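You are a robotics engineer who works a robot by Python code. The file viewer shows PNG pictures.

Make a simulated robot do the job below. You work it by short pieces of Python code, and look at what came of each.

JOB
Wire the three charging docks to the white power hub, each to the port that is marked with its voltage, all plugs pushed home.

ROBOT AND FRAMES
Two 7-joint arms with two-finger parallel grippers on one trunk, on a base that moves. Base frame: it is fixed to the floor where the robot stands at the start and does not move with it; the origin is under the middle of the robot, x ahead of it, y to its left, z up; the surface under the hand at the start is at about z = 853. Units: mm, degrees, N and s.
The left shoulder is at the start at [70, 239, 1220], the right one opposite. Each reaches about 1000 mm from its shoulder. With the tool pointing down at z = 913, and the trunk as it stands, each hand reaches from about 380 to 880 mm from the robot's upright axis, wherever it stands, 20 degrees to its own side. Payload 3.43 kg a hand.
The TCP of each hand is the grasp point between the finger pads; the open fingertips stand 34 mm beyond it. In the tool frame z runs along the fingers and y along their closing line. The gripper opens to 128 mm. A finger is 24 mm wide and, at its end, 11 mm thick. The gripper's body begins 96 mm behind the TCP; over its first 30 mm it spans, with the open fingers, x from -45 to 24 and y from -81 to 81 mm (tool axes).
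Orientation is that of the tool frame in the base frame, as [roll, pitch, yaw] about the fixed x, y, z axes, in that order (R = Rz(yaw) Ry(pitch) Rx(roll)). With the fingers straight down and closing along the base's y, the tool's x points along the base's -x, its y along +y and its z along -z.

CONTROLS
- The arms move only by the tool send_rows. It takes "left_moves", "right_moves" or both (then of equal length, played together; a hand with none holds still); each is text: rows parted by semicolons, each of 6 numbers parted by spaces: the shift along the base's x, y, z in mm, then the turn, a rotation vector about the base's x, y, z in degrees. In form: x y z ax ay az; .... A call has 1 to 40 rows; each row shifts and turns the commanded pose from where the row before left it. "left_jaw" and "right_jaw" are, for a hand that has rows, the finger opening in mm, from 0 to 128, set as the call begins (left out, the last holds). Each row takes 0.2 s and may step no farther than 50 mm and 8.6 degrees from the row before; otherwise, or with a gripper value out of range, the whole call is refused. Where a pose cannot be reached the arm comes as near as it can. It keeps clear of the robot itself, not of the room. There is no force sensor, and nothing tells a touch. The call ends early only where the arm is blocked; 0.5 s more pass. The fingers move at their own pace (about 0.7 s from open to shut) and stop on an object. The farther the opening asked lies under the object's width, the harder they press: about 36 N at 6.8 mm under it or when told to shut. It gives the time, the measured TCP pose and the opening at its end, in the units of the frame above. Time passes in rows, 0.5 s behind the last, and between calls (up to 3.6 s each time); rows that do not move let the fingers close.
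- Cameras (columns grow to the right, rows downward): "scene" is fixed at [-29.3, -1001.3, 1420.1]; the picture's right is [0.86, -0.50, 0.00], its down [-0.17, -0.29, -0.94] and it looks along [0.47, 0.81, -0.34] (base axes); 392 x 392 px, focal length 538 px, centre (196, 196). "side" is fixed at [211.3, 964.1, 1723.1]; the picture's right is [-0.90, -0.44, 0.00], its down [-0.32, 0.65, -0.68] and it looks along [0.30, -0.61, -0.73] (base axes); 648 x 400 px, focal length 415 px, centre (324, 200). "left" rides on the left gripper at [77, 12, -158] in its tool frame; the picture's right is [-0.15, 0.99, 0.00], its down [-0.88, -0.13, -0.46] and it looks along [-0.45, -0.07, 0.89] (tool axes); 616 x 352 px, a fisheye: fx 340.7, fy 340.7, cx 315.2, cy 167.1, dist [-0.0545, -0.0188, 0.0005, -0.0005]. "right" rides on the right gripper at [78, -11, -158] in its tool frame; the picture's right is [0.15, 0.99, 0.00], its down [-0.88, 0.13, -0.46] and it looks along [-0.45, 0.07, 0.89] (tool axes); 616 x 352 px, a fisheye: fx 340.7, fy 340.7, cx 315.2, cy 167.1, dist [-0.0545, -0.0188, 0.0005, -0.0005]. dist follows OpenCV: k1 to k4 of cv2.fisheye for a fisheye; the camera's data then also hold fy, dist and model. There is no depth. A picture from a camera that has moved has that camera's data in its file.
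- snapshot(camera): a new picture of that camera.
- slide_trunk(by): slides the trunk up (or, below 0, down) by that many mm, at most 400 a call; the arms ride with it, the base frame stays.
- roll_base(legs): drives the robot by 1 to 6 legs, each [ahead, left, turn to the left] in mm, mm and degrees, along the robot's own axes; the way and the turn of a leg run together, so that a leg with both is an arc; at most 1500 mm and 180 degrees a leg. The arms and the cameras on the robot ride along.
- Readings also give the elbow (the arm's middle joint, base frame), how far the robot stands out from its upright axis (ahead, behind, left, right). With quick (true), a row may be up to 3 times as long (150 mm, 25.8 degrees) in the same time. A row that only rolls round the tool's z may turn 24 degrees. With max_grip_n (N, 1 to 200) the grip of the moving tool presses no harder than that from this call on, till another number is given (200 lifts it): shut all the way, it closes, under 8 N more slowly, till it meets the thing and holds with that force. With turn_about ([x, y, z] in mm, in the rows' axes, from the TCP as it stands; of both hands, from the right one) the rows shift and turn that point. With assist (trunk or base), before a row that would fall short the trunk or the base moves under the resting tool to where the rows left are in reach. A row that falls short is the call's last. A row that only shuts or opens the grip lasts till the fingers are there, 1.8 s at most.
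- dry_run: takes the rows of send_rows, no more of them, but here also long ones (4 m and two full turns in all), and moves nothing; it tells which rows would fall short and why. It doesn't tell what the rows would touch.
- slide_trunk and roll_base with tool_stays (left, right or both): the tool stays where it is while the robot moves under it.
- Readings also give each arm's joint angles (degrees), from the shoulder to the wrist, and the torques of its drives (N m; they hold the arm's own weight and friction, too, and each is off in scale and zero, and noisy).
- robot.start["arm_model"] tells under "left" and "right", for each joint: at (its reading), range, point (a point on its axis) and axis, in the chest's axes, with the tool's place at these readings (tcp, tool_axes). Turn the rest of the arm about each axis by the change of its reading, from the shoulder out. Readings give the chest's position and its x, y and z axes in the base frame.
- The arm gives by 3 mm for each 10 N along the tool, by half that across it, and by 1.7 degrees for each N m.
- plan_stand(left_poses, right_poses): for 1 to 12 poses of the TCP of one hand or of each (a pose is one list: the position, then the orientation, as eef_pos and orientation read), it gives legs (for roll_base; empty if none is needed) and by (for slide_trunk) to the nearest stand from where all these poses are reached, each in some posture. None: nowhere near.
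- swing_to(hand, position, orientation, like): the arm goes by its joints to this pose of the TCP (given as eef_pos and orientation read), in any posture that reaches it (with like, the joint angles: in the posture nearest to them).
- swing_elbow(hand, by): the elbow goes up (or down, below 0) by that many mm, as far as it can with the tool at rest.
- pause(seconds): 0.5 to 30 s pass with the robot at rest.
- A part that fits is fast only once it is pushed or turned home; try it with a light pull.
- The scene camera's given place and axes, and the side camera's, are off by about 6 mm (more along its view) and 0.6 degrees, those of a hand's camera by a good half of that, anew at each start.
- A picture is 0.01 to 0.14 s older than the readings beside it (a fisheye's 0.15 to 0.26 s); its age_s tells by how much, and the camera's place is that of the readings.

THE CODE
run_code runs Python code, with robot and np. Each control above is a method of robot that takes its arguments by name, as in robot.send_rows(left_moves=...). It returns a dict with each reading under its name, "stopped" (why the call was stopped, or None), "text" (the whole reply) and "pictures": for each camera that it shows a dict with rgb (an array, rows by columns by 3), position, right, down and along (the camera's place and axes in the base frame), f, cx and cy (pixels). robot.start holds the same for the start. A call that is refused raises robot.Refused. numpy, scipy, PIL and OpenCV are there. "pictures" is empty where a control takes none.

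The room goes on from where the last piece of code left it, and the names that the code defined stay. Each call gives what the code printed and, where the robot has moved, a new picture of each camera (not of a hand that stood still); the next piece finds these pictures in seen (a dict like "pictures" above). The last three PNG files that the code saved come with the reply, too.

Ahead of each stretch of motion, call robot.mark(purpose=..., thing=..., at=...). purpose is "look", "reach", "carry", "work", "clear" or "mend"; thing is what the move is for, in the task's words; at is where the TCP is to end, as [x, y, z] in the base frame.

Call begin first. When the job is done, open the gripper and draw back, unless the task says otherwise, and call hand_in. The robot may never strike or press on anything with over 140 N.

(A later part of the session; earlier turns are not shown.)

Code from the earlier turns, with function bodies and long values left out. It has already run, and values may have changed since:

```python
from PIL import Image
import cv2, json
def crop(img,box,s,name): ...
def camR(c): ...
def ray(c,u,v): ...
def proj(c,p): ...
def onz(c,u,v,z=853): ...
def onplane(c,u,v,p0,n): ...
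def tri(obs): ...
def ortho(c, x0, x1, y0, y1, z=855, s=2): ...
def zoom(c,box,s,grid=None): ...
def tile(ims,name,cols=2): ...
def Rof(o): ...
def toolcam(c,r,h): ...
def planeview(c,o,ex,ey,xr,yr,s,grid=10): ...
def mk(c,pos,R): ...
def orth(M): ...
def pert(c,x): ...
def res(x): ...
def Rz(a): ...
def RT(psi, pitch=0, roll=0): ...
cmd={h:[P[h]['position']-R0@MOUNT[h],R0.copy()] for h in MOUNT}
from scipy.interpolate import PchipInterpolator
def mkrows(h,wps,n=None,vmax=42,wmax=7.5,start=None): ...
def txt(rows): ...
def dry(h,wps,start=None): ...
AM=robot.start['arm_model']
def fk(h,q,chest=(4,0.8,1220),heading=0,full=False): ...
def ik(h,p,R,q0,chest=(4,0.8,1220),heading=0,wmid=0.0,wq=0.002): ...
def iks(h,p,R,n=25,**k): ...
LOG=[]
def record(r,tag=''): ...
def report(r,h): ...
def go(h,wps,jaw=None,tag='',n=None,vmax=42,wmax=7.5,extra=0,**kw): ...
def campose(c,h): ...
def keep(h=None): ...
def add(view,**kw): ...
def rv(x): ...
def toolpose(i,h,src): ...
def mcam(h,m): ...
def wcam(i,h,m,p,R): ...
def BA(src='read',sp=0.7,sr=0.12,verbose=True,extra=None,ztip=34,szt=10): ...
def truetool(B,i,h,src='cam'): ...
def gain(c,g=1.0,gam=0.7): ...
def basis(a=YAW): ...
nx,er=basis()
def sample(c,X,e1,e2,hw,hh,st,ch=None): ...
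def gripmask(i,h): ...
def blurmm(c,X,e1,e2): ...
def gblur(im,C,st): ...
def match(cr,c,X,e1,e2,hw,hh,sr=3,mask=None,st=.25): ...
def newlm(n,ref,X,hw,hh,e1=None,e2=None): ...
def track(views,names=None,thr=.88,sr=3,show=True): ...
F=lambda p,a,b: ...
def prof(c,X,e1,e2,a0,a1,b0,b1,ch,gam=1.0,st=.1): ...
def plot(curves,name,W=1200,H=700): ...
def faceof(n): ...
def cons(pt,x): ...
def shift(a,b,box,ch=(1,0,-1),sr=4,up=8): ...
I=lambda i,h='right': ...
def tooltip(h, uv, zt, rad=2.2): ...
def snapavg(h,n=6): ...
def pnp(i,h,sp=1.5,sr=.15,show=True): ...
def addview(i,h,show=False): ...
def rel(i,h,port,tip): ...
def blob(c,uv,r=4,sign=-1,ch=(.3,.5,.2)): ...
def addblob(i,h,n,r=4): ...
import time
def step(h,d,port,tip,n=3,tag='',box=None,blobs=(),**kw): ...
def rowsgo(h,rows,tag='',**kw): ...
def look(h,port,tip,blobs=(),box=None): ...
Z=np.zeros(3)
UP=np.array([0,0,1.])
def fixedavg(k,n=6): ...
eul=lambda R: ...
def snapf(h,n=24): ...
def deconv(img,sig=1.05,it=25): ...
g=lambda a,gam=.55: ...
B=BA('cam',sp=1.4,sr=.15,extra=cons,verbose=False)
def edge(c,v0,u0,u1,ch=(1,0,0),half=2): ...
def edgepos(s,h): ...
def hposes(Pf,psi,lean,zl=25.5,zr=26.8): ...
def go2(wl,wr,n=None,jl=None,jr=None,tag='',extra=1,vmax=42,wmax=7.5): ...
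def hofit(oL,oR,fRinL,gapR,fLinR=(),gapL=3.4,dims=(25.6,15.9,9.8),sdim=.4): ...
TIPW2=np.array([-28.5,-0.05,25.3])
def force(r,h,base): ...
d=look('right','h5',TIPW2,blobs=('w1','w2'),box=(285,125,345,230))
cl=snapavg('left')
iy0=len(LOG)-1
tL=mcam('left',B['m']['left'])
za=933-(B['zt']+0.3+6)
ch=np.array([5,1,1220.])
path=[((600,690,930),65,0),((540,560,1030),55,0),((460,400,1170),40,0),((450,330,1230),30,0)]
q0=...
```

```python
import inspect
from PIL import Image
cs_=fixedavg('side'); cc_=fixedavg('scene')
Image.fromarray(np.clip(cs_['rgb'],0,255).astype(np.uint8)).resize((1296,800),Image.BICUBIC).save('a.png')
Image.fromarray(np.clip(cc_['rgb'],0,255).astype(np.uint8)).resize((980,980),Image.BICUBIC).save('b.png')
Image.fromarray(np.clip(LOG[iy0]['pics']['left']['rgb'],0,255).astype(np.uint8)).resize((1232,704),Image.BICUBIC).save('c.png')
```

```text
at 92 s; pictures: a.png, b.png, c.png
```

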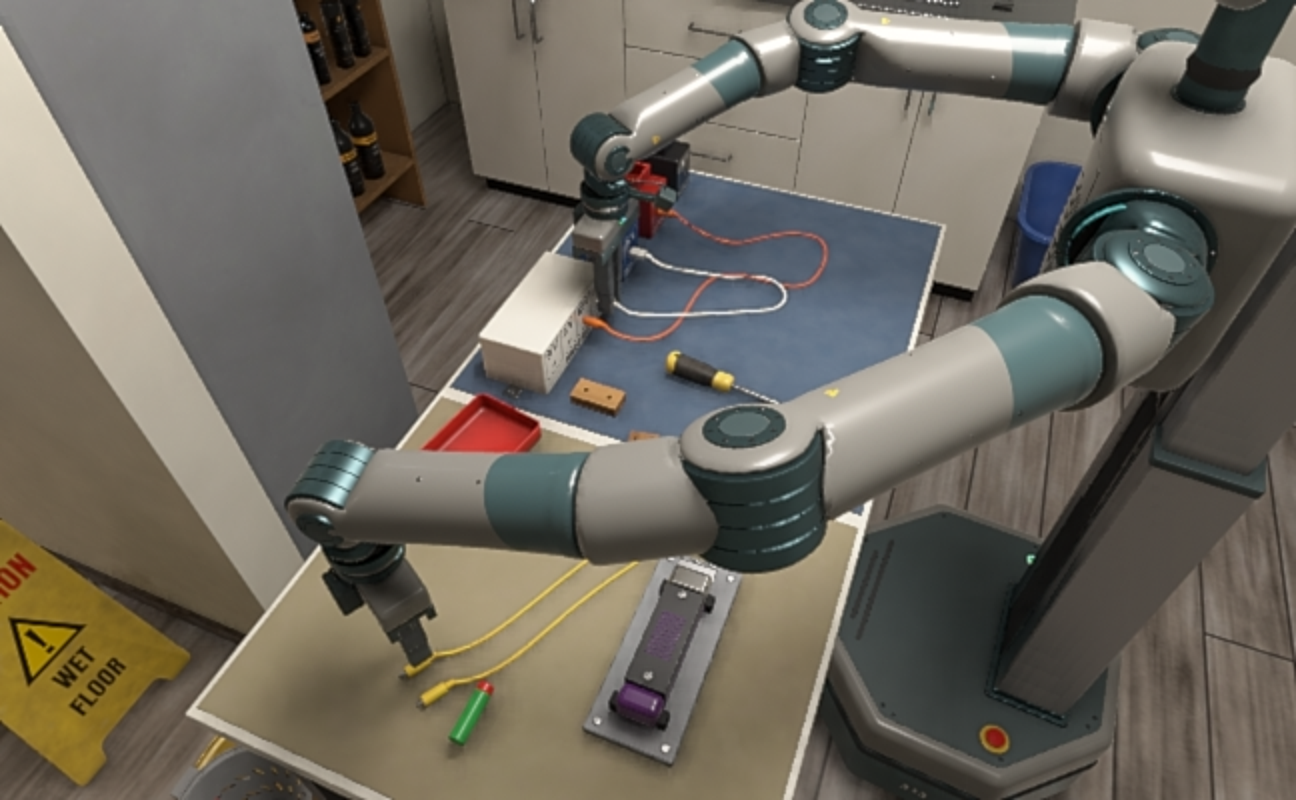

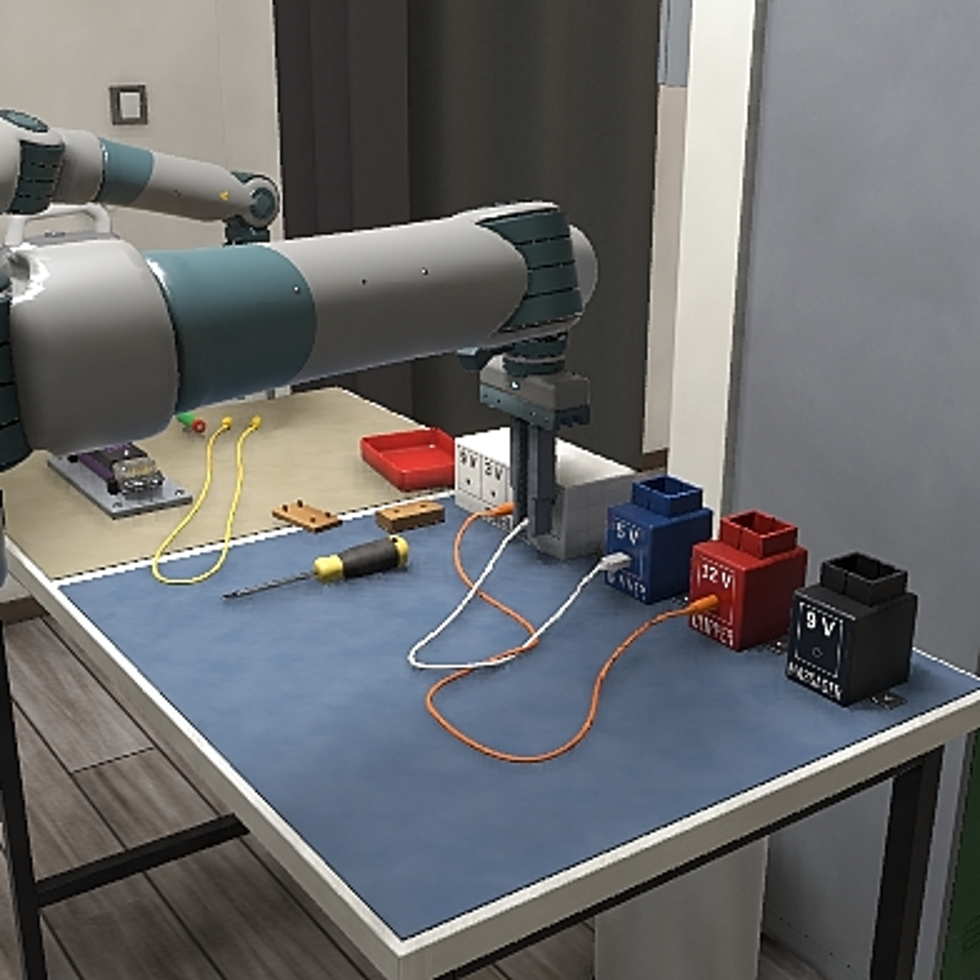

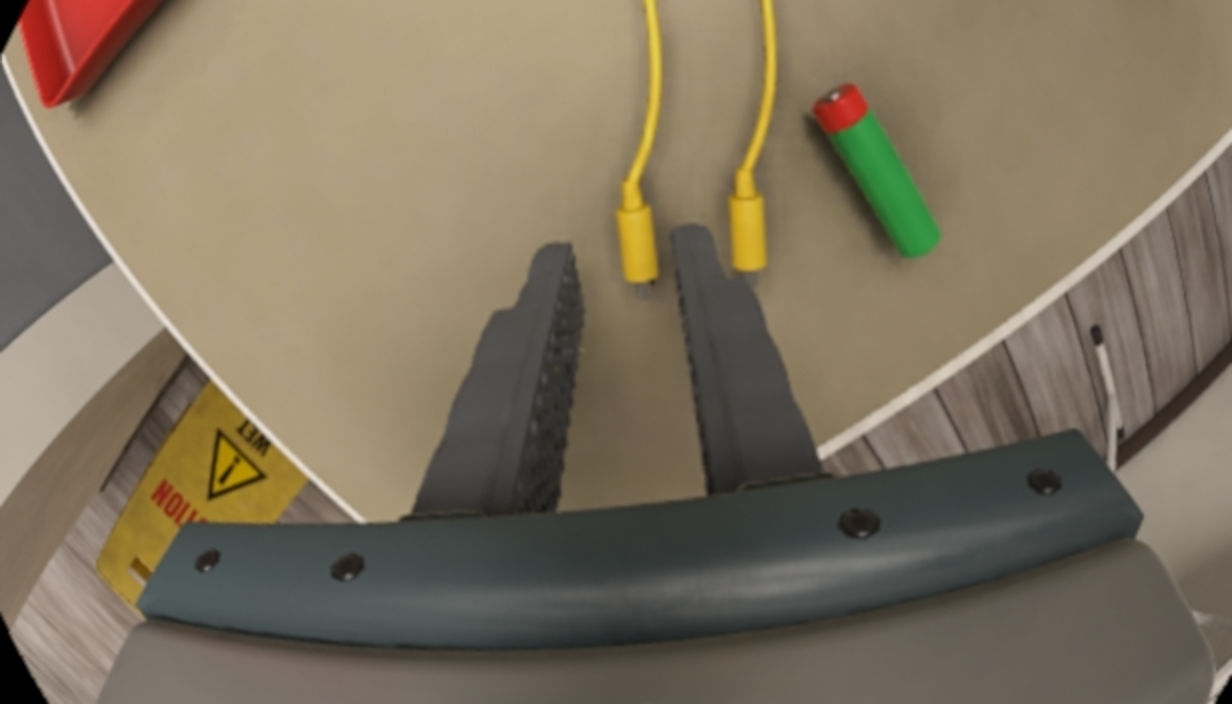

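```python
c0=dict(B['cs'][(0,'side')]); c0['rgb']=LOG[0]['pics']['side']['rgb']
o=ortho(c0,230,860,-400,900,z=857,s=1.2)
Image.fromarray(o).save('a.png')
o2=ortho(cs_,230,860,-400,900,z=857,s=1.2)
Image.fromarray(o2).save('b.png')
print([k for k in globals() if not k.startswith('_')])
```

```text
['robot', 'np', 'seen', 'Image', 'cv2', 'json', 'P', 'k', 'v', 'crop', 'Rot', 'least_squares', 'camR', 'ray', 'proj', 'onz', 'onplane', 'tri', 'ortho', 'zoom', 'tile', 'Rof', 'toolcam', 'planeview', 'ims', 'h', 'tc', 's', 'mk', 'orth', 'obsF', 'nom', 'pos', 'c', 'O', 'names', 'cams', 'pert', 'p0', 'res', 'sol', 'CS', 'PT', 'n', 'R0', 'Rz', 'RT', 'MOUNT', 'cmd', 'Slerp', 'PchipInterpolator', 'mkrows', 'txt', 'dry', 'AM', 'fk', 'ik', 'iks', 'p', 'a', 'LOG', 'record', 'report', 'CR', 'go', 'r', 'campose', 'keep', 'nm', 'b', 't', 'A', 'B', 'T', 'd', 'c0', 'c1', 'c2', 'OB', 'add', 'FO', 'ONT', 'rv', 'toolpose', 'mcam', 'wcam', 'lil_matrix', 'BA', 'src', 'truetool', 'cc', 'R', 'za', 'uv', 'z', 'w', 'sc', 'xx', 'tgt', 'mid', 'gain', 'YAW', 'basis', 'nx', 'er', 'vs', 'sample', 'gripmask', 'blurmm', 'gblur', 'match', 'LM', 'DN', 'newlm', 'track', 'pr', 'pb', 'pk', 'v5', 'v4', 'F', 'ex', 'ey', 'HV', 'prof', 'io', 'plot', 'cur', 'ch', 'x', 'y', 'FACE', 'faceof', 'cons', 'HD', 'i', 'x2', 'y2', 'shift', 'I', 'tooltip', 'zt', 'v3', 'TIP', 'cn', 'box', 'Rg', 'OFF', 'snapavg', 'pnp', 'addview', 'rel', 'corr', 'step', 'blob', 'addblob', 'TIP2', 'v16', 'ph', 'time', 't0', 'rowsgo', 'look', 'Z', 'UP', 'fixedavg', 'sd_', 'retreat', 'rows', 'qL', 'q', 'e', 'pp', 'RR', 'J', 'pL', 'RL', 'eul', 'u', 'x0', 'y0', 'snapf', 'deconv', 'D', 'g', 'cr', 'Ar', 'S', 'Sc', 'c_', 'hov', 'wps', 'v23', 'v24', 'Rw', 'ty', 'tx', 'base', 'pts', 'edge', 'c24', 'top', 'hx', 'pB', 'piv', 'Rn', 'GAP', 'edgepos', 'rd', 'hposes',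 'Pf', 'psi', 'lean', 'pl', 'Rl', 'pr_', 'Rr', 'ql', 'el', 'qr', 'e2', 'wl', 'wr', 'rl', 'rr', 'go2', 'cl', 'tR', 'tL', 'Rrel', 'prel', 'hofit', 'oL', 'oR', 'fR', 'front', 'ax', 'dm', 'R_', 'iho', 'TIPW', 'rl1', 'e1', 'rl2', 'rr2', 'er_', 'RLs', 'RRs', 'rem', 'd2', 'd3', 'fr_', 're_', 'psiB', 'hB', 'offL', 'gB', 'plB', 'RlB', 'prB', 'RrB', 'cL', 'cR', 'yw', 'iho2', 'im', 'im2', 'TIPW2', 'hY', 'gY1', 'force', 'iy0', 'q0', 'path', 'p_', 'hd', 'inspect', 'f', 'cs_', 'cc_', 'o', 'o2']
at 92 s; pictures: a.png, b.png
```

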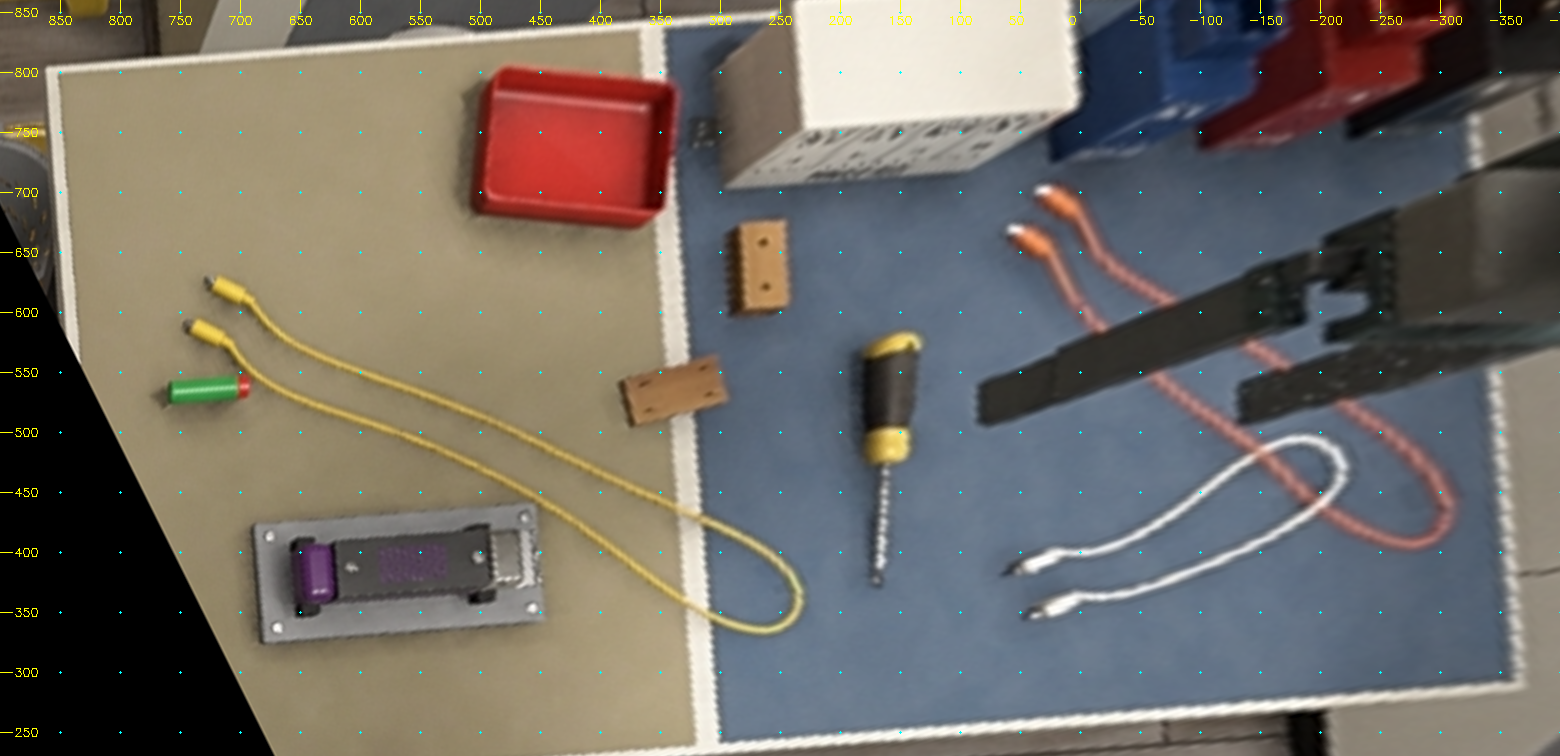

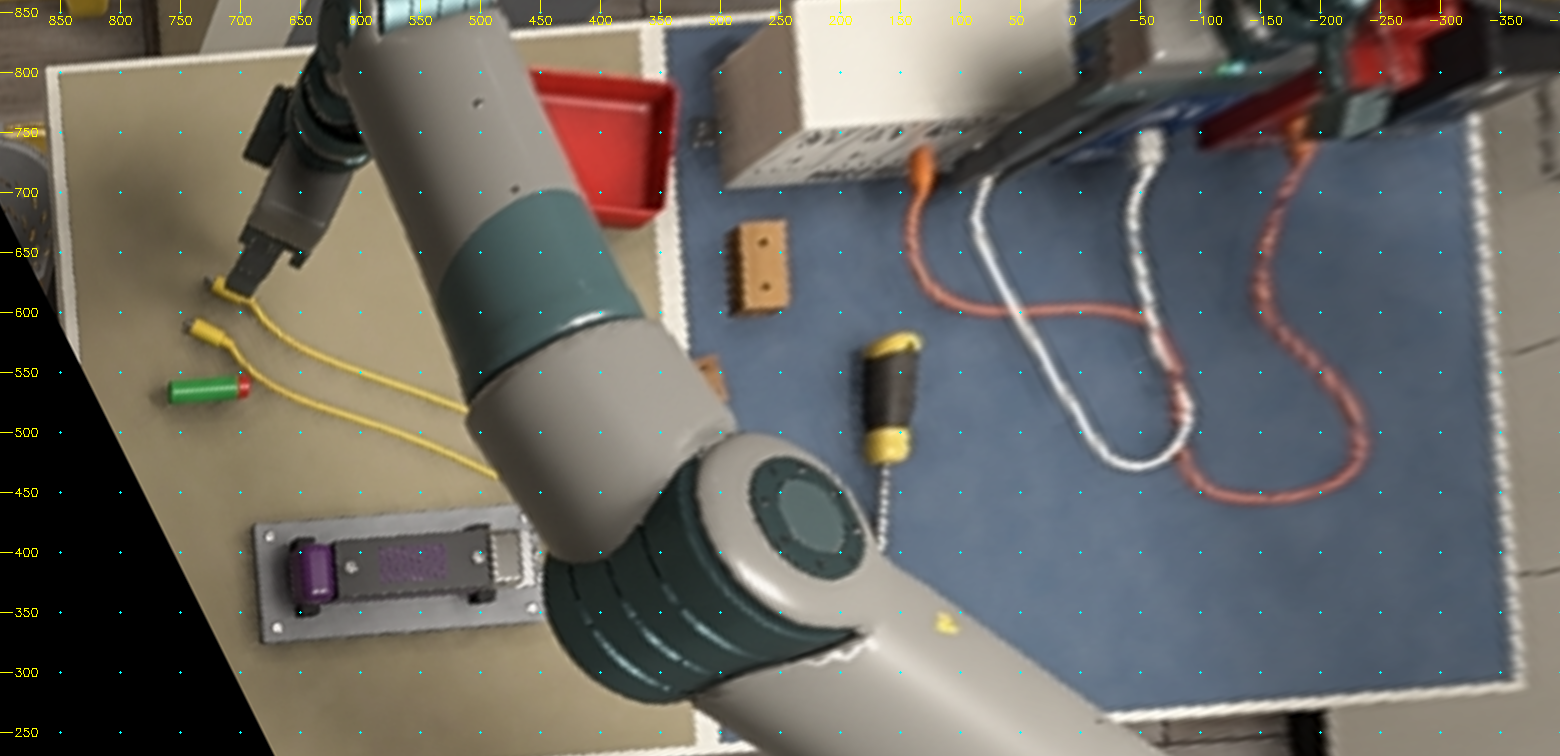

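```python
print(LOG[-1]['r']['text'])
o=ortho(cs_,-500,900,-700,700,z=0,s=0.7); Image.fromarray(o).save('a.png')
o=ortho(cs_,-500,900,-700,700,z=250,s=0.7); Image.fromarray(o).save('b.png')
```

```text
time_s: 92.4
left_eef_pos: [618.2, 706.4, 930.0]
left_orientation: [179.9, -0.3, -115.1]
left_finger_gap: 28.1
left_joint angles: [100.5, 61.6, -121.1, 52.8, -72.3, 75.8, -127.5]
left_joint torques: [21.99, -3.8, 7.68, -1.97, -0.07, 0.22, -0.01]
left_elbow: [297.3, 606.5, 1246.5]
right_eef_pos: [695.8, 116.4, 919.9]
right_orientation: [179.9, 0.6, -175.9]
right_finger_gap: 15.8
right_joint angles: [91.7, -7.2, -106.0, 53.6, -79.5, 77.4, -124.7]
right_joint torques: [26.59, -1.15, 6.49, -0.09, 1.34, 0.6, -0.17]
right_elbow: [491.4, -153.5, 1224.0]
right joints allow a turn about the tool's z of: [310.0, -40.0]
trunk travel left (down, up): [-701.0, 239.0]
robot x, y, heading: [-0.6, 0.6, 0.0]
stands out: [747.0, 299.0, 756.0, 303.0]
chest position: [5.9, 4.4, 1219.6]
chest axes: [[1.0, 0.0, -0.0055], [0.0, 1.0, -0.0028], [0.0055, 0.0028, 1.0]]
at 92 s; pictures: a.png, b.png
```

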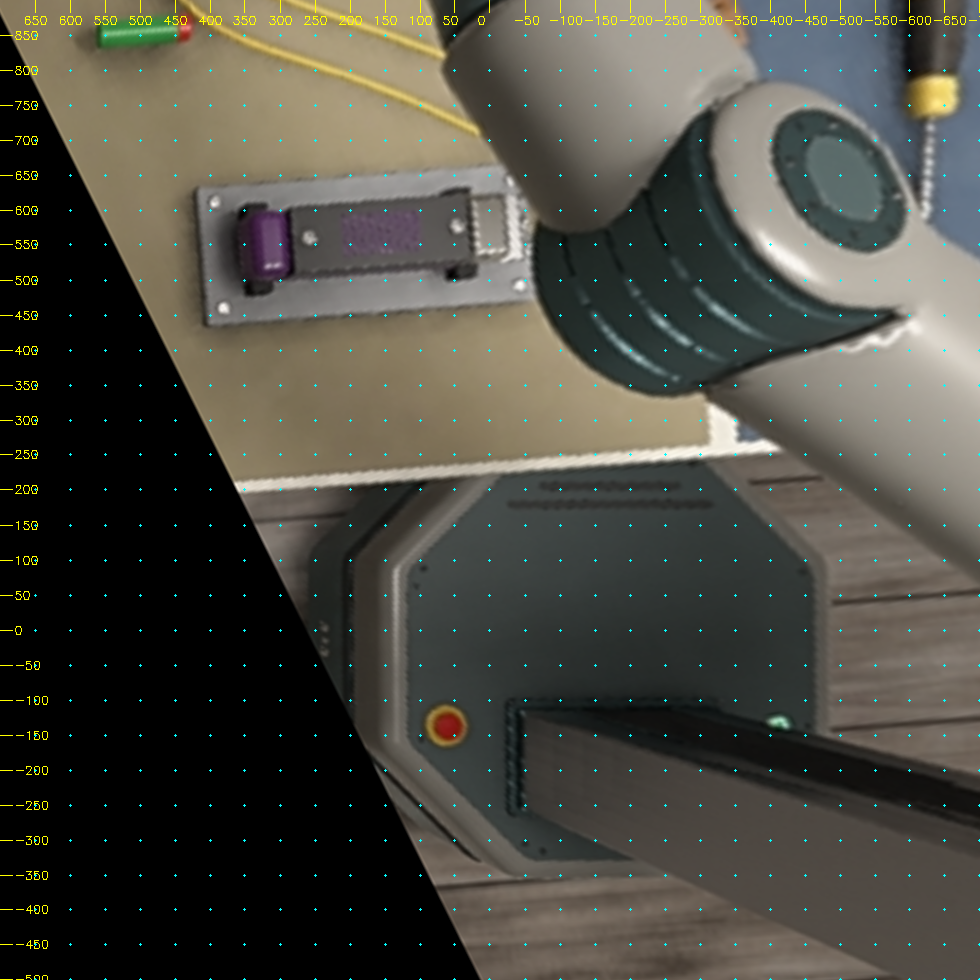

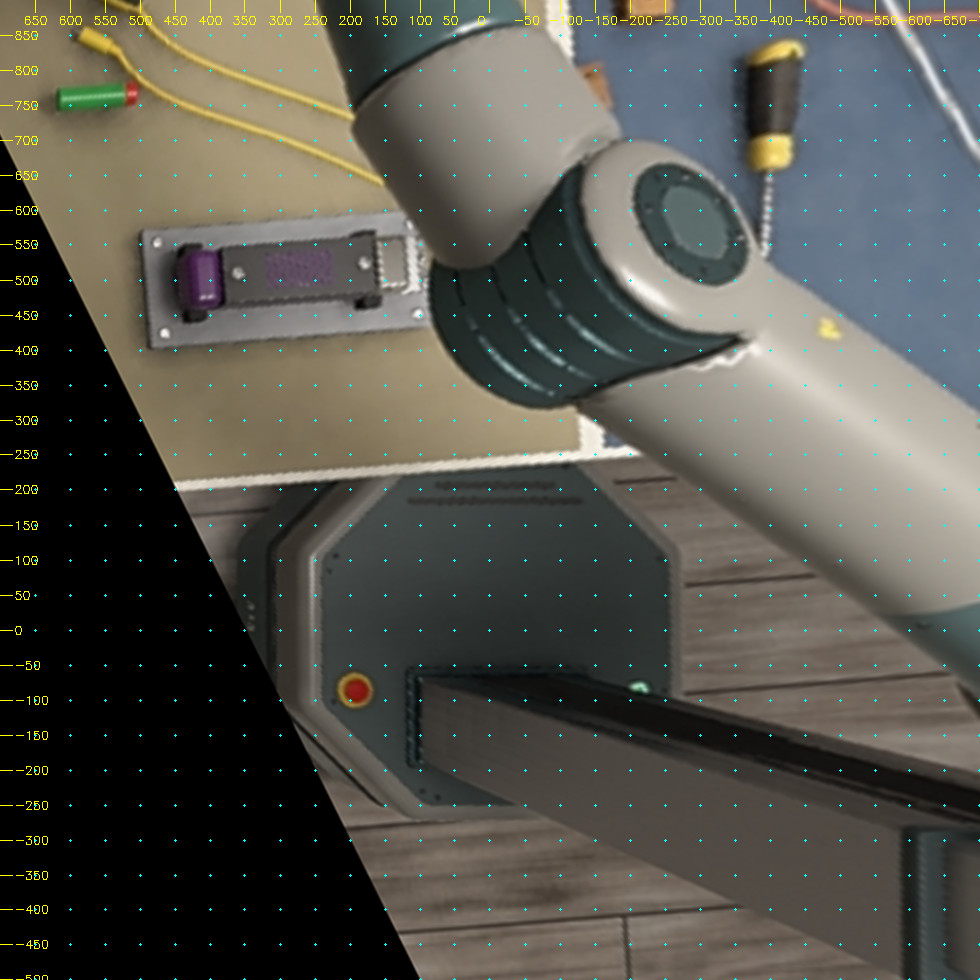

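```python
from scipy.interpolate import splprep, splev
from scipy.linalg import solve_banded
tr=np.array([(611,693),(590,675),(565,640),(515,510),(430,325),(400,255),(360,232),(335,265),(355,320),(440,445),(490,545),(530,660),(552,692),(575,712)],float)
tck,_=splprep(tr.T,s=0); uu=np.linspace(0,1,2000); cu=np.array(splev(uu,tck)).T; ss=np.r_[0,np.cumsum(np.linalg.norm(np.diff(cu,axis=0),axis=1))]
print(ss[-1]); NS=55; sl_=np.linspace(0,ss[-1],NS+1); X0=np.c_[np.interp(sl_,ss,cu[:,0]),np.interp(sl_,ss,cu[:,1]),np.full(NS+1,2.)]; L0=ss[-1]/NS
def boxsd(X,c,hs,yaw):
    Rm=Rz(yaw); q=(X-c)@Rm; d=np.abs(q)-hs; out=np.maximum(d,0); no=np.linalg.norm(out,axis=1)
    n=np.where(no[:,None]>1e-9,out/np.maximum(no,1e-9)[:,None],np.eye(3)[d.argmax(1)])*np.sign(q+1e-12)
    return no+np.minimum(d.max(1),0),n@Rm.T
def capsd(X,a,b,r):
    a=np.array(a,float);b=np.array(b,float); t=np.clip((X-a)@(b-a)/((b-a)@(b-a)),0,1); d=X-a-t[:,None]*(b-a); n=np.linalg.norm(d,axis=1); return n-r,d/n[:,None]
OBS={'plate':lambda X:boxsd(X,np.array([534,340,0]),np.array([19,42,10]),15),'block':lambda X:boxsd(X,np.array([634,274,0]),np.array([38,18,17]),3),
 'handle':lambda X:capsd(X,(490,169,15),(560,167,15),15),'shaft':lambda X:capsd(X,(370,171,3),(480,169,13),6),'mount':lambda X:boxsd(X,np.array([381,570,0]),np.array([50,120,8]),3.5),'batt':lambda X:capsd(X,(536,702,9),(531,752,9),9)}
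def simc(X,path,mu=.8,Lg=55,mplug=15,free_end=True,end=0):
    # path: list of (dur,pos(TCP, world),heading)
    X=X.copy(); V=np.zeros_like(X); m=np.ones(len(X)); 
    if end==1: X=X[::-1].copy()
    if free_end: m[-1]=mplug
    g=9810; dt=5e-4; kb=g*Lg**3/L0**4
    tt=np.r_[0,np.cumsum([p[0] for p in path[1:]])]; fp=PchipInterpolator(tt,np.array([np.r_[p[1],p[2]] for p in path]))
    ts=np.arange(0,tt[-1],dt); PP=fp(ts); snaps=[]; F={k:[] for k in OBS}; im=1/m; im[:2]=0
    if not free_end: im[-2:]=0
    for it,t in enumerate(ts):
        hdv=np.array([np.cos(np.radians(PP[it,3])),np.sin(np.radians(PP[it,3])),0]); p=PP[it,:3]-[0,0,855+26]-hdv*15
        D2=X[:-2]-2*X[1:-1]+X[2:]; A=np.zeros_like(X); A[:-2]-=kb*D2; A[1:-1]+=2*kb*D2; A[2:]-=kb*D2; A[:,2]-=g*m
        V=(V+A*im[:,None]*dt)*(1-6*dt); Y=X+V*dt*(im>0)[:,None]; Y[0]=p; Y[1]=p-hdv*L0
        d=Y[1:]-Y[:-1]; l=np.linalg.norm(d,axis=1); u=d/l[:,None]; ab=np.zeros((3,NS)); ab[1]=im[:-1]+im[1:]+1e-6; od=-im[1:-1]*(u[1:]*u[:-1]).sum(1); ab[0,1:]=od; ab[2,:-1]=od
        lam=solve_banded((1,1),ab,l-L0,check_finite=False); Y[:-1]+=im[:-1,None]*lam[:,None]*u; Y[1:]-=im[1:,None]*lam[:,None]*u
        def contact(sd,n):
            pen=np.maximum(2-sd,0)*(im>0); dY=pen[:,None]*n; mv=Y+dY-X; tv=mv-(mv*n).sum(1)[:,None]*n; tl=np.linalg.norm(tv,axis=1)+1e-12
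            return dY-tv*np.minimum(1,mu*pen/tl)[:,None]
        Y+=contact(Y[:,2],np.tile([0,0,1.],(len(Y),1)))
        for k,f in OBS.items():
            dY=contact(*f(Y)); Y+=dY; F[k].append(-(dY*m[:,None]).sum(0)/dt**2/g*L0)
        V=(Y-X)/dt; X=Y
        if it%1000==0: snaps.append(X.copy())
    snaps.append(X.copy())
    for k in F:
        a=np.array(F[k]); a=a[:len(a)//200*200].reshape(-1,200,3).mean(1); hh=np.linalg.norm(a[:,:2],axis=1); print(k,'max side force (mm of cable weight) %.0f at %.1f s'%(hh.max(),hh.argmax()*.1),a[hh.argmax()].round(0))
    return snaps
def drawc(snaps,name):
    s=1.2; o=ortho(c0,230,860,-400,900,z=857,s=s)
    for k,X in enumerate(snaps):
        for a,b in zip(X[:-1],X[1:]):
            col=(255,255,255) if k==len(snaps)-1 else ((255,0,255) if a[2]<32 else (0,200,255))
            cv2.line(o,(int((900-a[1])*s),int((860-a[0])*s)),(int((900-b[1])*s),int((860-b[0])*s)),col,2 if k==len(snaps)-1 else 1)
    Image.fromarray(o).save(name)
t0=time.time()
pathA=[(0,(617,707,887),64),(.4,(600,690,930),64),(.9,(540,560,1030),55),(1.1,(460,400,1170),40),(.5,(450,330,1230),30),(1.5,(540,137,1230),8),(1.1,(600,-60,1150),6),(1.1,(670,-220,1000),4),(.8,(712,-263,920),4),(.5,(726,-262,920),4),(.5,(726,-262,920),4)]
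sA=simc(X0,pathA); drawc(sA,'a.png'); print(time.time()-t0, sA[-1][-1]-X0[-1])
```

```text
1097.384231287515
plate max side force (mm of cable weight) 0 at 0.0 s [0. 0. 0.]
block max side force (mm of cable weight) 0 at 0.0 s [0. 0. 0.]
handle max side force (mm of cable weight) 315 at 5.7 s [  23. -314.  -38.]
shaft max side force (mm of cable weight) 9945 at 6.7 s [ 4241. -8996.  1774.]
mount max side force (mm of cable weight) 0 at 0.0 s [0. 0. 0.]
batt max side force (mm of cable weight) 0 at 0.0 s [0. 0. 0.]
26.96073079109192 [0.02 0.02 0.  ]
at 92 s; pictures: a.png
```

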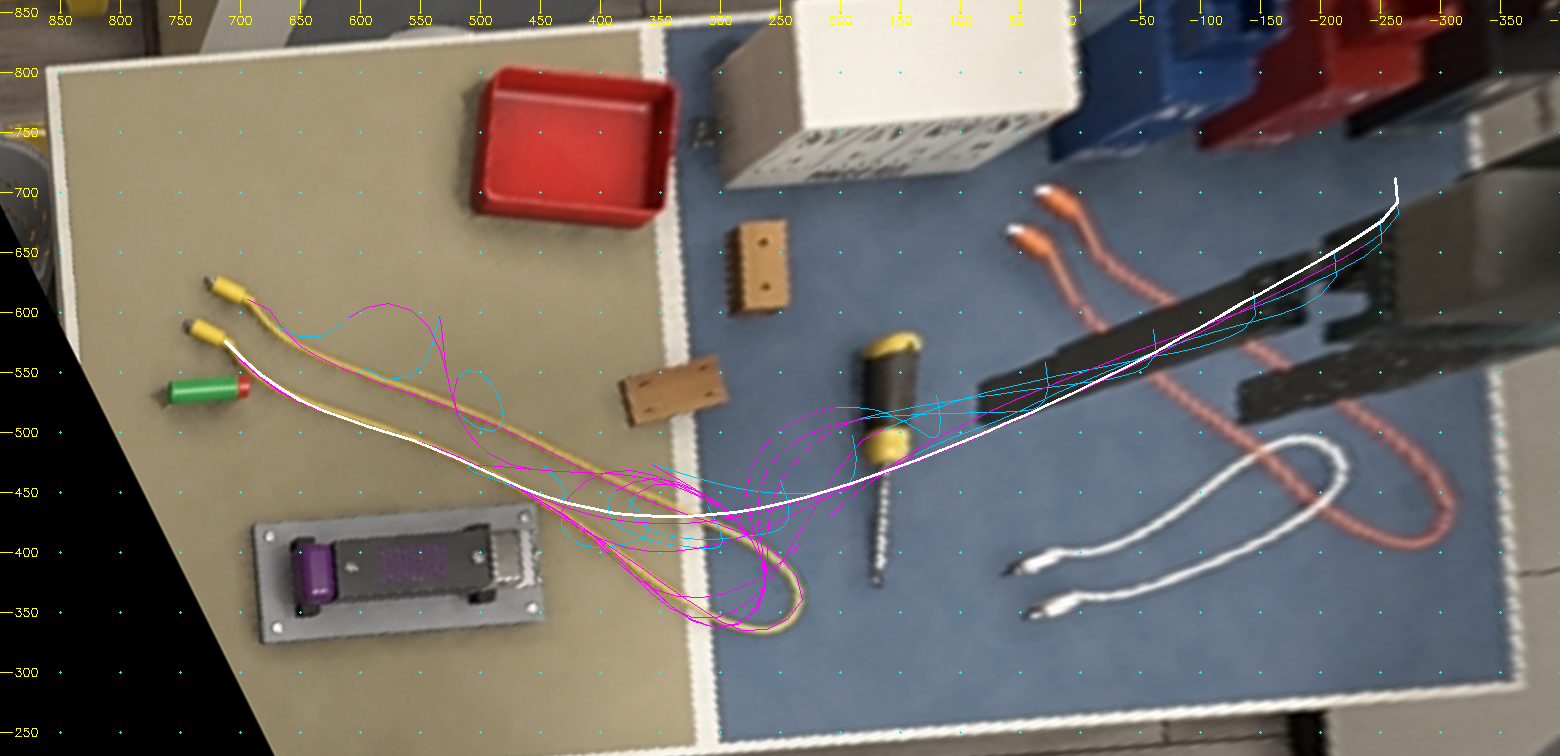

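```python
print(AM['left']['range'], AM['right']['range'])
q0=np.array(LOG[-1]['r']['left_joint angles'])
def chain(path,q0,h='left',hd=0):
    q=q0.copy()
    for p_,R_,hd in path:
        q,e=ik(h,np.array(p_,float),R_,q,heading=hd,wmid=.3); print(p_,hd,q.round(0),round(e,2))
    return q
path=[((617,707,887),RT(64),0),((575,650,1000),RT(58),0),((535,560,1110),RT(50,5),0),((500,450,1230),RT(40,12),0),((480,340,1330),RT(30,20),0),
 (tuple((Rz(-22)@[480,340,1330]).round()),RT(8,20),-22),((610,-40,1300),RT(6,20),-22),((660,-170,1170),RT(4,10),-22),((690,-245,1000),RT(4.3),-22),((712,-263,920),RT(4.3),-22),((735,-262,920),RT(4.3),-22),((620,200,1050),RT(30),-22),((580,724,887),RT(63),-22),((590,450,1100),RT(30),-22),((690,267,920),RT(4.3),-22)]
chain(path,q0)
```

```text
[[-66.0, 170.0], [-23.0, 147.0], [-147.0, 147.0], [2.0, 144.0], [-164.0, 164.0], [-115.0, 115.0], [-172.0, 172.0]] [[-66.0, 170.0], [-23.0, 147.0], [-147.0, 147.0], [2.0, 144.0], [-164.0, 164.0], [-115.0, 115.0], [-172.0, 172.0]]
(617, 707, 887) 0 [  84.   61.  -99.   48.  -83.   78. -130.] 0.0
(575, 650, 1000) 0 [  95.   71.  -95.   74.  -88.   90. -119.] 0.0
(535, 560, 1110) 0 [ 111.   74.  -97.   97.  -88.  101. -108.] 0.0
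(500, 450, 1230) 0 [ 131.   68. -102.  111.  -78.  107.  -98.] 0.0
(480, 340, 1330) 0 [ 143.   54. -102.  114.  -70.  106.  -94.] 0.0
(np.float64(572.0), np.float64(135.0), np.float64(1330.0)) -22 [ 143.   54. -102.  114.  -69.  106.  -94.] 0.0
(610, -40, 1300) -22 [ 135.   33. -105.  101.  -72.   95.  -89.] 0.0
(660, -170, 1170) -22 [ 117.   19. -105.   82.  -74.   87.  -94.] 0.0
(690, -245, 1000) -22 [  97.    8. -102.   61.  -78.   84. -103.] 0.0
(712, -263, 920) -22 [  88.    3. -100.   48.  -85.   82. -109.] 0.0
(735, -262, 920) -22 [  87.    1.  -97.   39.  -86.   83. -115.] 0.0
(620, 200, 1050) -22 [104.  70. -97. 115. -83.  94. -83.] 0.0
(580, 724, 887) -22 [  71.   99.  -95.   64.  -76.   70. -133.] 0.0
(590, 450, 1100) -22 [  22.  112.  -25.  106.  -71.   83. -122.] 0.0
(690, 267, 920) -22 [ -50.  125.   18.  100.  -71.   51. -130.] 0.0
at 92 s; pictures: none, as the robot has not moved
```

```python
OBS['shaft']=lambda X:capsd(X,(370,171,-34),(480,169,-24),40)
pathB=[(0,(617,707,887),64),(.35,(612,700,925),64),(.6,(575,650,1005),58),(.7,(535,560,1115),50),(.8,(500,450,1235),40),(.9,(480,340,1330),30),(1.5,(572,135,1330),8),(1.0,(615,-40,1300),6),(.9,(660,-170,1170),4),(.9,(690,-245,1000),4),(.6,(712,-263,920),4),(.5,(726,-262,920),4),(.5,(726,-262,920),4)]
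sB=simc(X0,pathB); drawc(sB,'a.png'); print(sB[-1][-1]-X0[-1])
path2=[(0,(580,724,887),63),(.35,(577,718,925),63),(.7,(560,650,1010),50),(.8,(560,520,1110),35),(.8,(600,390,1130),20),(.8,(655,290,1030),6),(.7,(675,267,920),4),(.5,(686,268,920),4),(.5,(686,268,920),4)]
sC=simc(sB[-1],path2,free_end=False,end=1); drawc(sC,'b.png')
```

```text
plate max side force (mm of cable weight) 0 at 0.0 s [0. 0. 0.]
block max side force (mm of cable weight) 0 at 0.0 s [0. 0. 0.]
handle max side force (mm of cable weight) 0 at 0.0 s [0. 0. 0.]
shaft max side force (mm of cable weight) 242 at 8.8 s [ 131. -204. -247.]
mount max side force (mm of cable weight) 0 at 0.0 s [0. 0. 0.]
batt max side force (mm of cable weight) 0 at 0.0 s [0. 0. 0.]
[0.03 0.02 0.  ]
plate max side force (mm of cable weight) 144 at 4.5 s [  -6. -144. -161.]
block max side force (mm of cable weight) 15207 at 4.5 s [14835.  3344.  6751.]
handle max side force (mm of cable weight) 0 at 0.0 s [0. 0. 0.]
shaft max side force (mm of cable weight) 184 at 0.0 s [  81. -165. -193.]
mount max side force (mm of cable weight) 0 at 0.0 s [0. 0. 0.]
batt max side force (mm of cable weight) 0 at 0.0 s [0. 0. 0.]
at 92 s; pictures: a.png, b.png
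```

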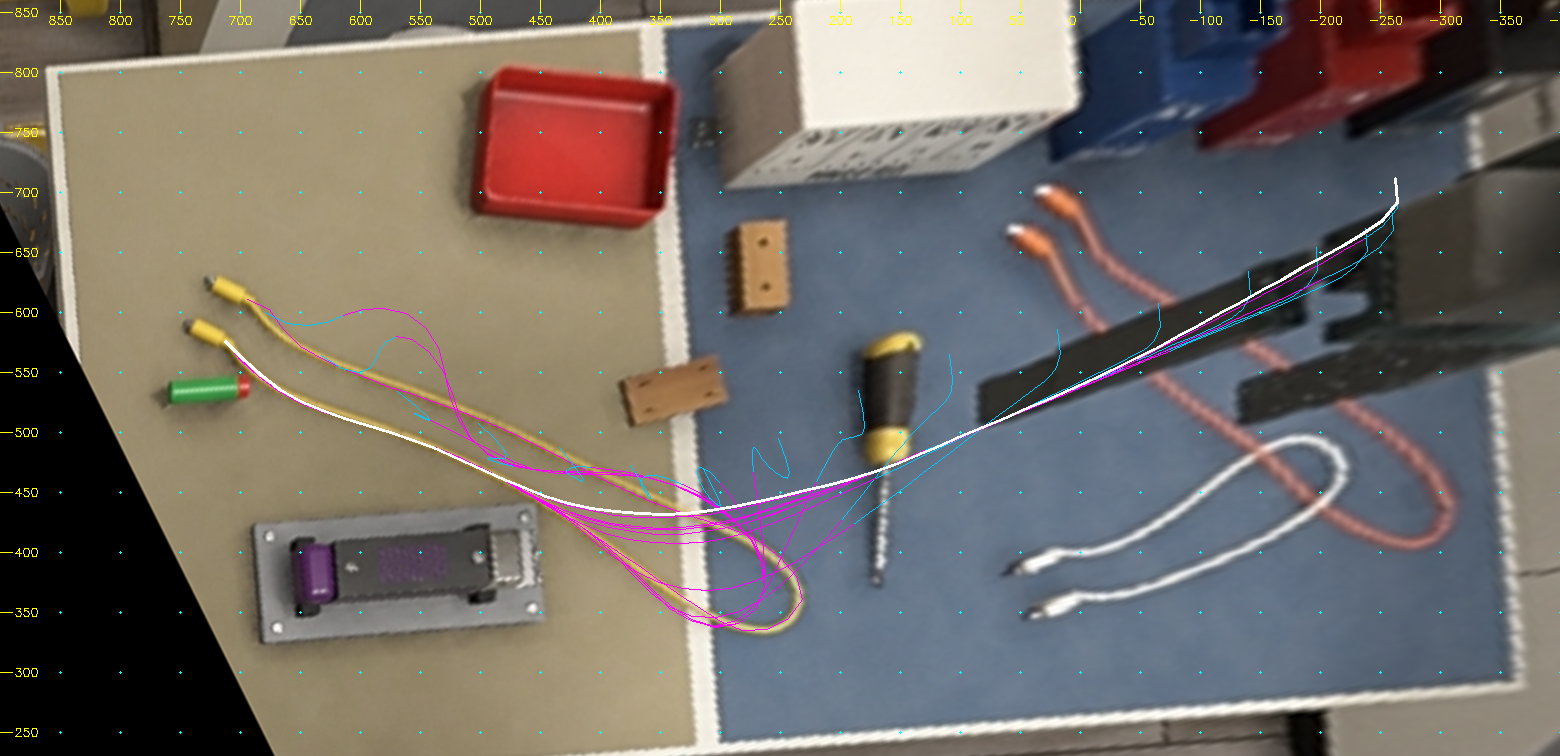

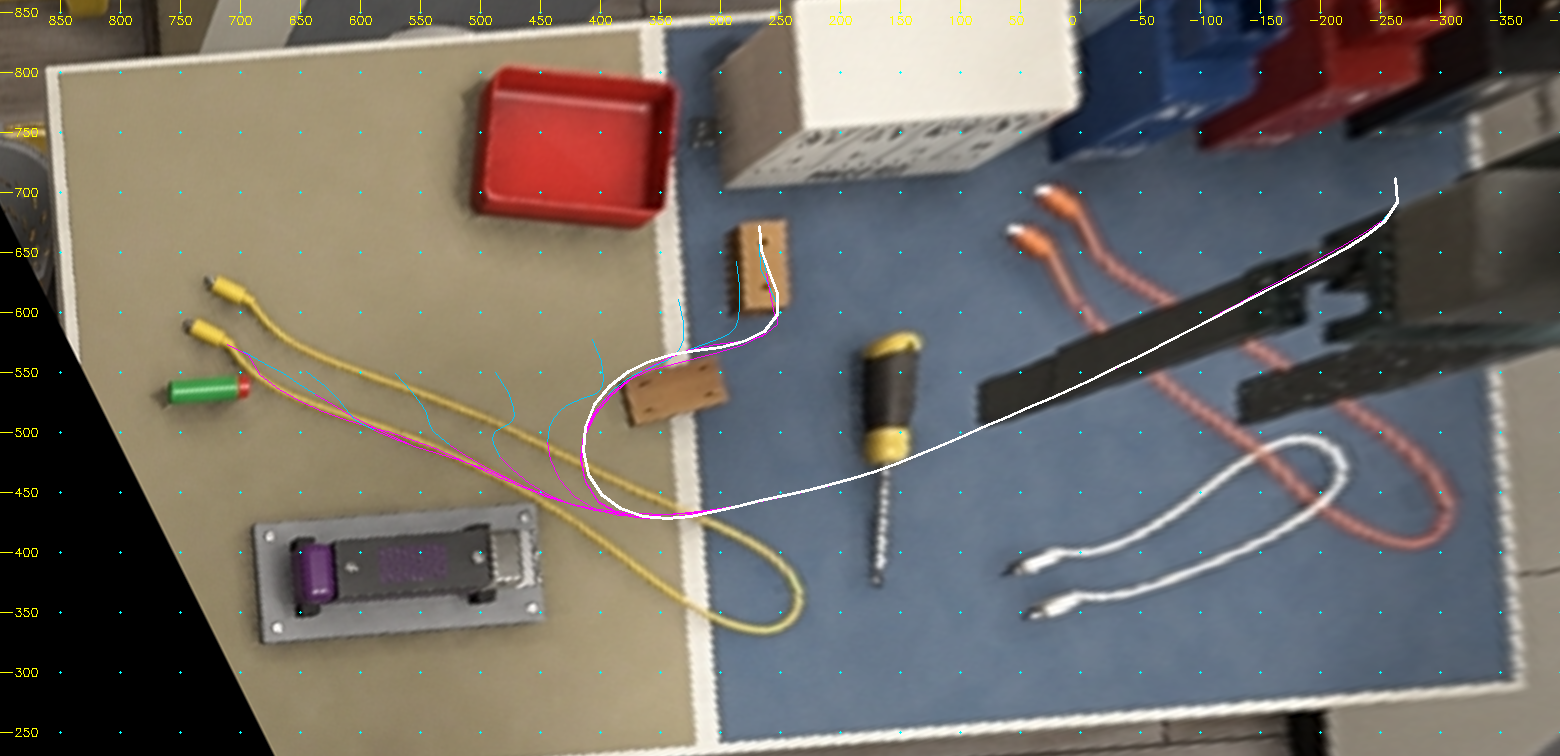

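```python
for h in ['left','right']: print(LOG[0]['r'][h+'_eef_pos'],LOG[0]['r'][h+'_orientation'],LOG[0]['r'][h+'_joint angles'],LOG[0]['r'][h+'_elbow'])
for i,e in enumerate(LOG):
    if e['cmd']['right'][0][2]>1150: print(i,e['tag'],e['cmd']['right'][0],e['r']['right_joint angles'],e['r']['right_elbow'])
p0=cmd['right'][0].copy()
wr=[(p0-6*nx+[0,0,35],RT(4.3)),([620,60,1080],RT(0)),([520,-150,1210],RT(-5)),([450,-340,1240],RT(-15))]
rr,_=mkrows('right',wr); print(len(rr)); print(robot.dry_run(right_moves=txt(rr))['text'])
```

```text
[410.1, 323.9, 1198.6] [-180.0, 0.0, -179.9] [-13.0, 131.1, 30.2, 127.1, 129.3, -75.6, 47.9] [165.9, 551.9, 1497.9]
[601.2, -13.1, 1218.9] [179.9, -0.1, 179.9] [106.9, 14.0, -78.2, 82.9, -75.2, 107.2, -107.0] [475.1, -312.1, 1350.1]
0 start [ 604.1  -14.1 1218.8] [106.9, 14.0, -78.2, 82.9, -75.2, 107.2, -107.0] [475.1, -312.1, 1350.1]
22 right_park [ 450. -340. 1240.] [123.3, 61.1, -88.6, 116.9, -60.8, 109.2, -103.9] [268.9, -600.8, 1354.3]
23 left_swing [ 450. -340. 1240.] [123.5, 61.0, -88.5, 116.8, -60.6, 109.4, -103.9] [268.0, -597.2, 1351.7]
24 wa_hover [ 450. -340. 1240.] [123.2, 61.2, -88.7, 117.3, -60.9, 108.9, -103.7] [265.5, -598.5, 1355.6]
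25 wa_tip [ 450. -340. 1240.] [124.2, 60.8, -88.8, 116.4, -60.2, 109.6, -103.9] [267.7, -594.1, 1352.1]
26 wa_over [ 450. -340. 1240.] [124.2, 60.8, -88.8, 116.4, -60.2, 109.6, -103.9] [267.7, -594.1, 1352.1]
27 wa_tilt1 [ 450. -340. 1240.] [123.9, 61.0, -88.9, 116.8, -60.4, 109.3, -103.9] [265.2, -598.2, 1353.8]
28 wa_front [ 450. -340. 1240.] [123.9, 61.0, -88.9, 116.8, -60.5, 109.3, -103.9] [265.2, -598.2, 1353.8]
29 wa_down [ 450. -340. 1240.] [123.9, 61.0, -88.9, 116.8, -60.5, 109.3, -103.9] [265.2, -598.2, 1353.8]
30 wa_grip [ 450. -340. 1240.] [123.9, 61.0, -88.9, 116.8, -60.5, 109.3, -103.9] [265.2, -598.2, 1353.8]
17
every row is in reach
at 92 s; pictures: scene, side
```

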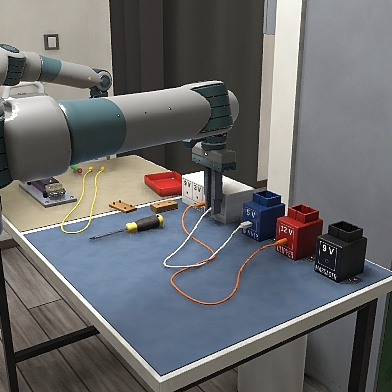

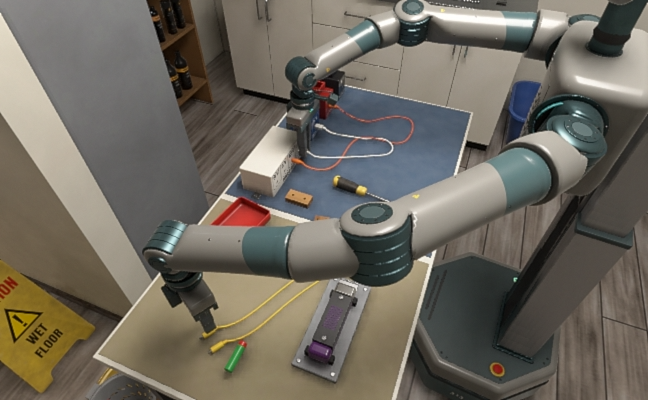

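```python
robot.mark(purpose='clear',thing='white plug in the hub 5 V port',at=[560,-230,1240])
r=robot.send_rows(right_moves='0 0 0 0 0 0',right_jaw=32); print(r['right_finger_gap']); record(r,'wb_open')
p0=cmd['right'][0].copy()
wr=[(p0-6*nx+[0,0,35],RT(4.3)),([650,70,1060],RT(4.3)),([590,-100,1190],RT(4.3)),([560,-230,1240],RT(4.3))]
pl,Rl=cmd['left']; g=pl+Rl@np.array([-0.8,2.5,0]); g[2]=887.3; gY1=g.copy()
wl=[(g+[0,0,25],RT(63.6)),(g,RT(63.6))]
robot.mark(purpose='reach',thing='first yellow plug',at=[float(v) for v in g])
r=go2(wl,wr,tag='y1_down')
c=snapavg('left'); tile([zoom(gain(c),(270,95,380,205),8,5)],'a.png',1)
```

```text
31.8
left t 98.2 stopped None | cmd [613.96 709.25 887.3 ] read-cmd [-1.26  0.75  0.6 ] rot [0.04 0.09 0.3 ] gap 28.1
   q [94.7, 61.1, -120.2, 50.9, -71.1, 71.5, -130.0] tau [21.4, -2.17, 7.24, -2.26, 0.03, 0.18, -0.06] chest [3.5, 1.6, 1220.7]
right t 98.2 stopped None | cmd [ 560. -230. 1240.] read-cmd [-4.1 -0.7  0.7] rot [-0.11  0.19 -0.2 ] gap 31.8
   q [122.3, 41.8, -96.2, 100.1, -63.6, 100.9, -124.6] tau [21.07, -2.7, 7.95, -4.61, -0.26, -0.44, -0.17] chest [3.5, 1.6, 1220.7]
at 98 s; pictures: scene, right, left, side, a.png
```

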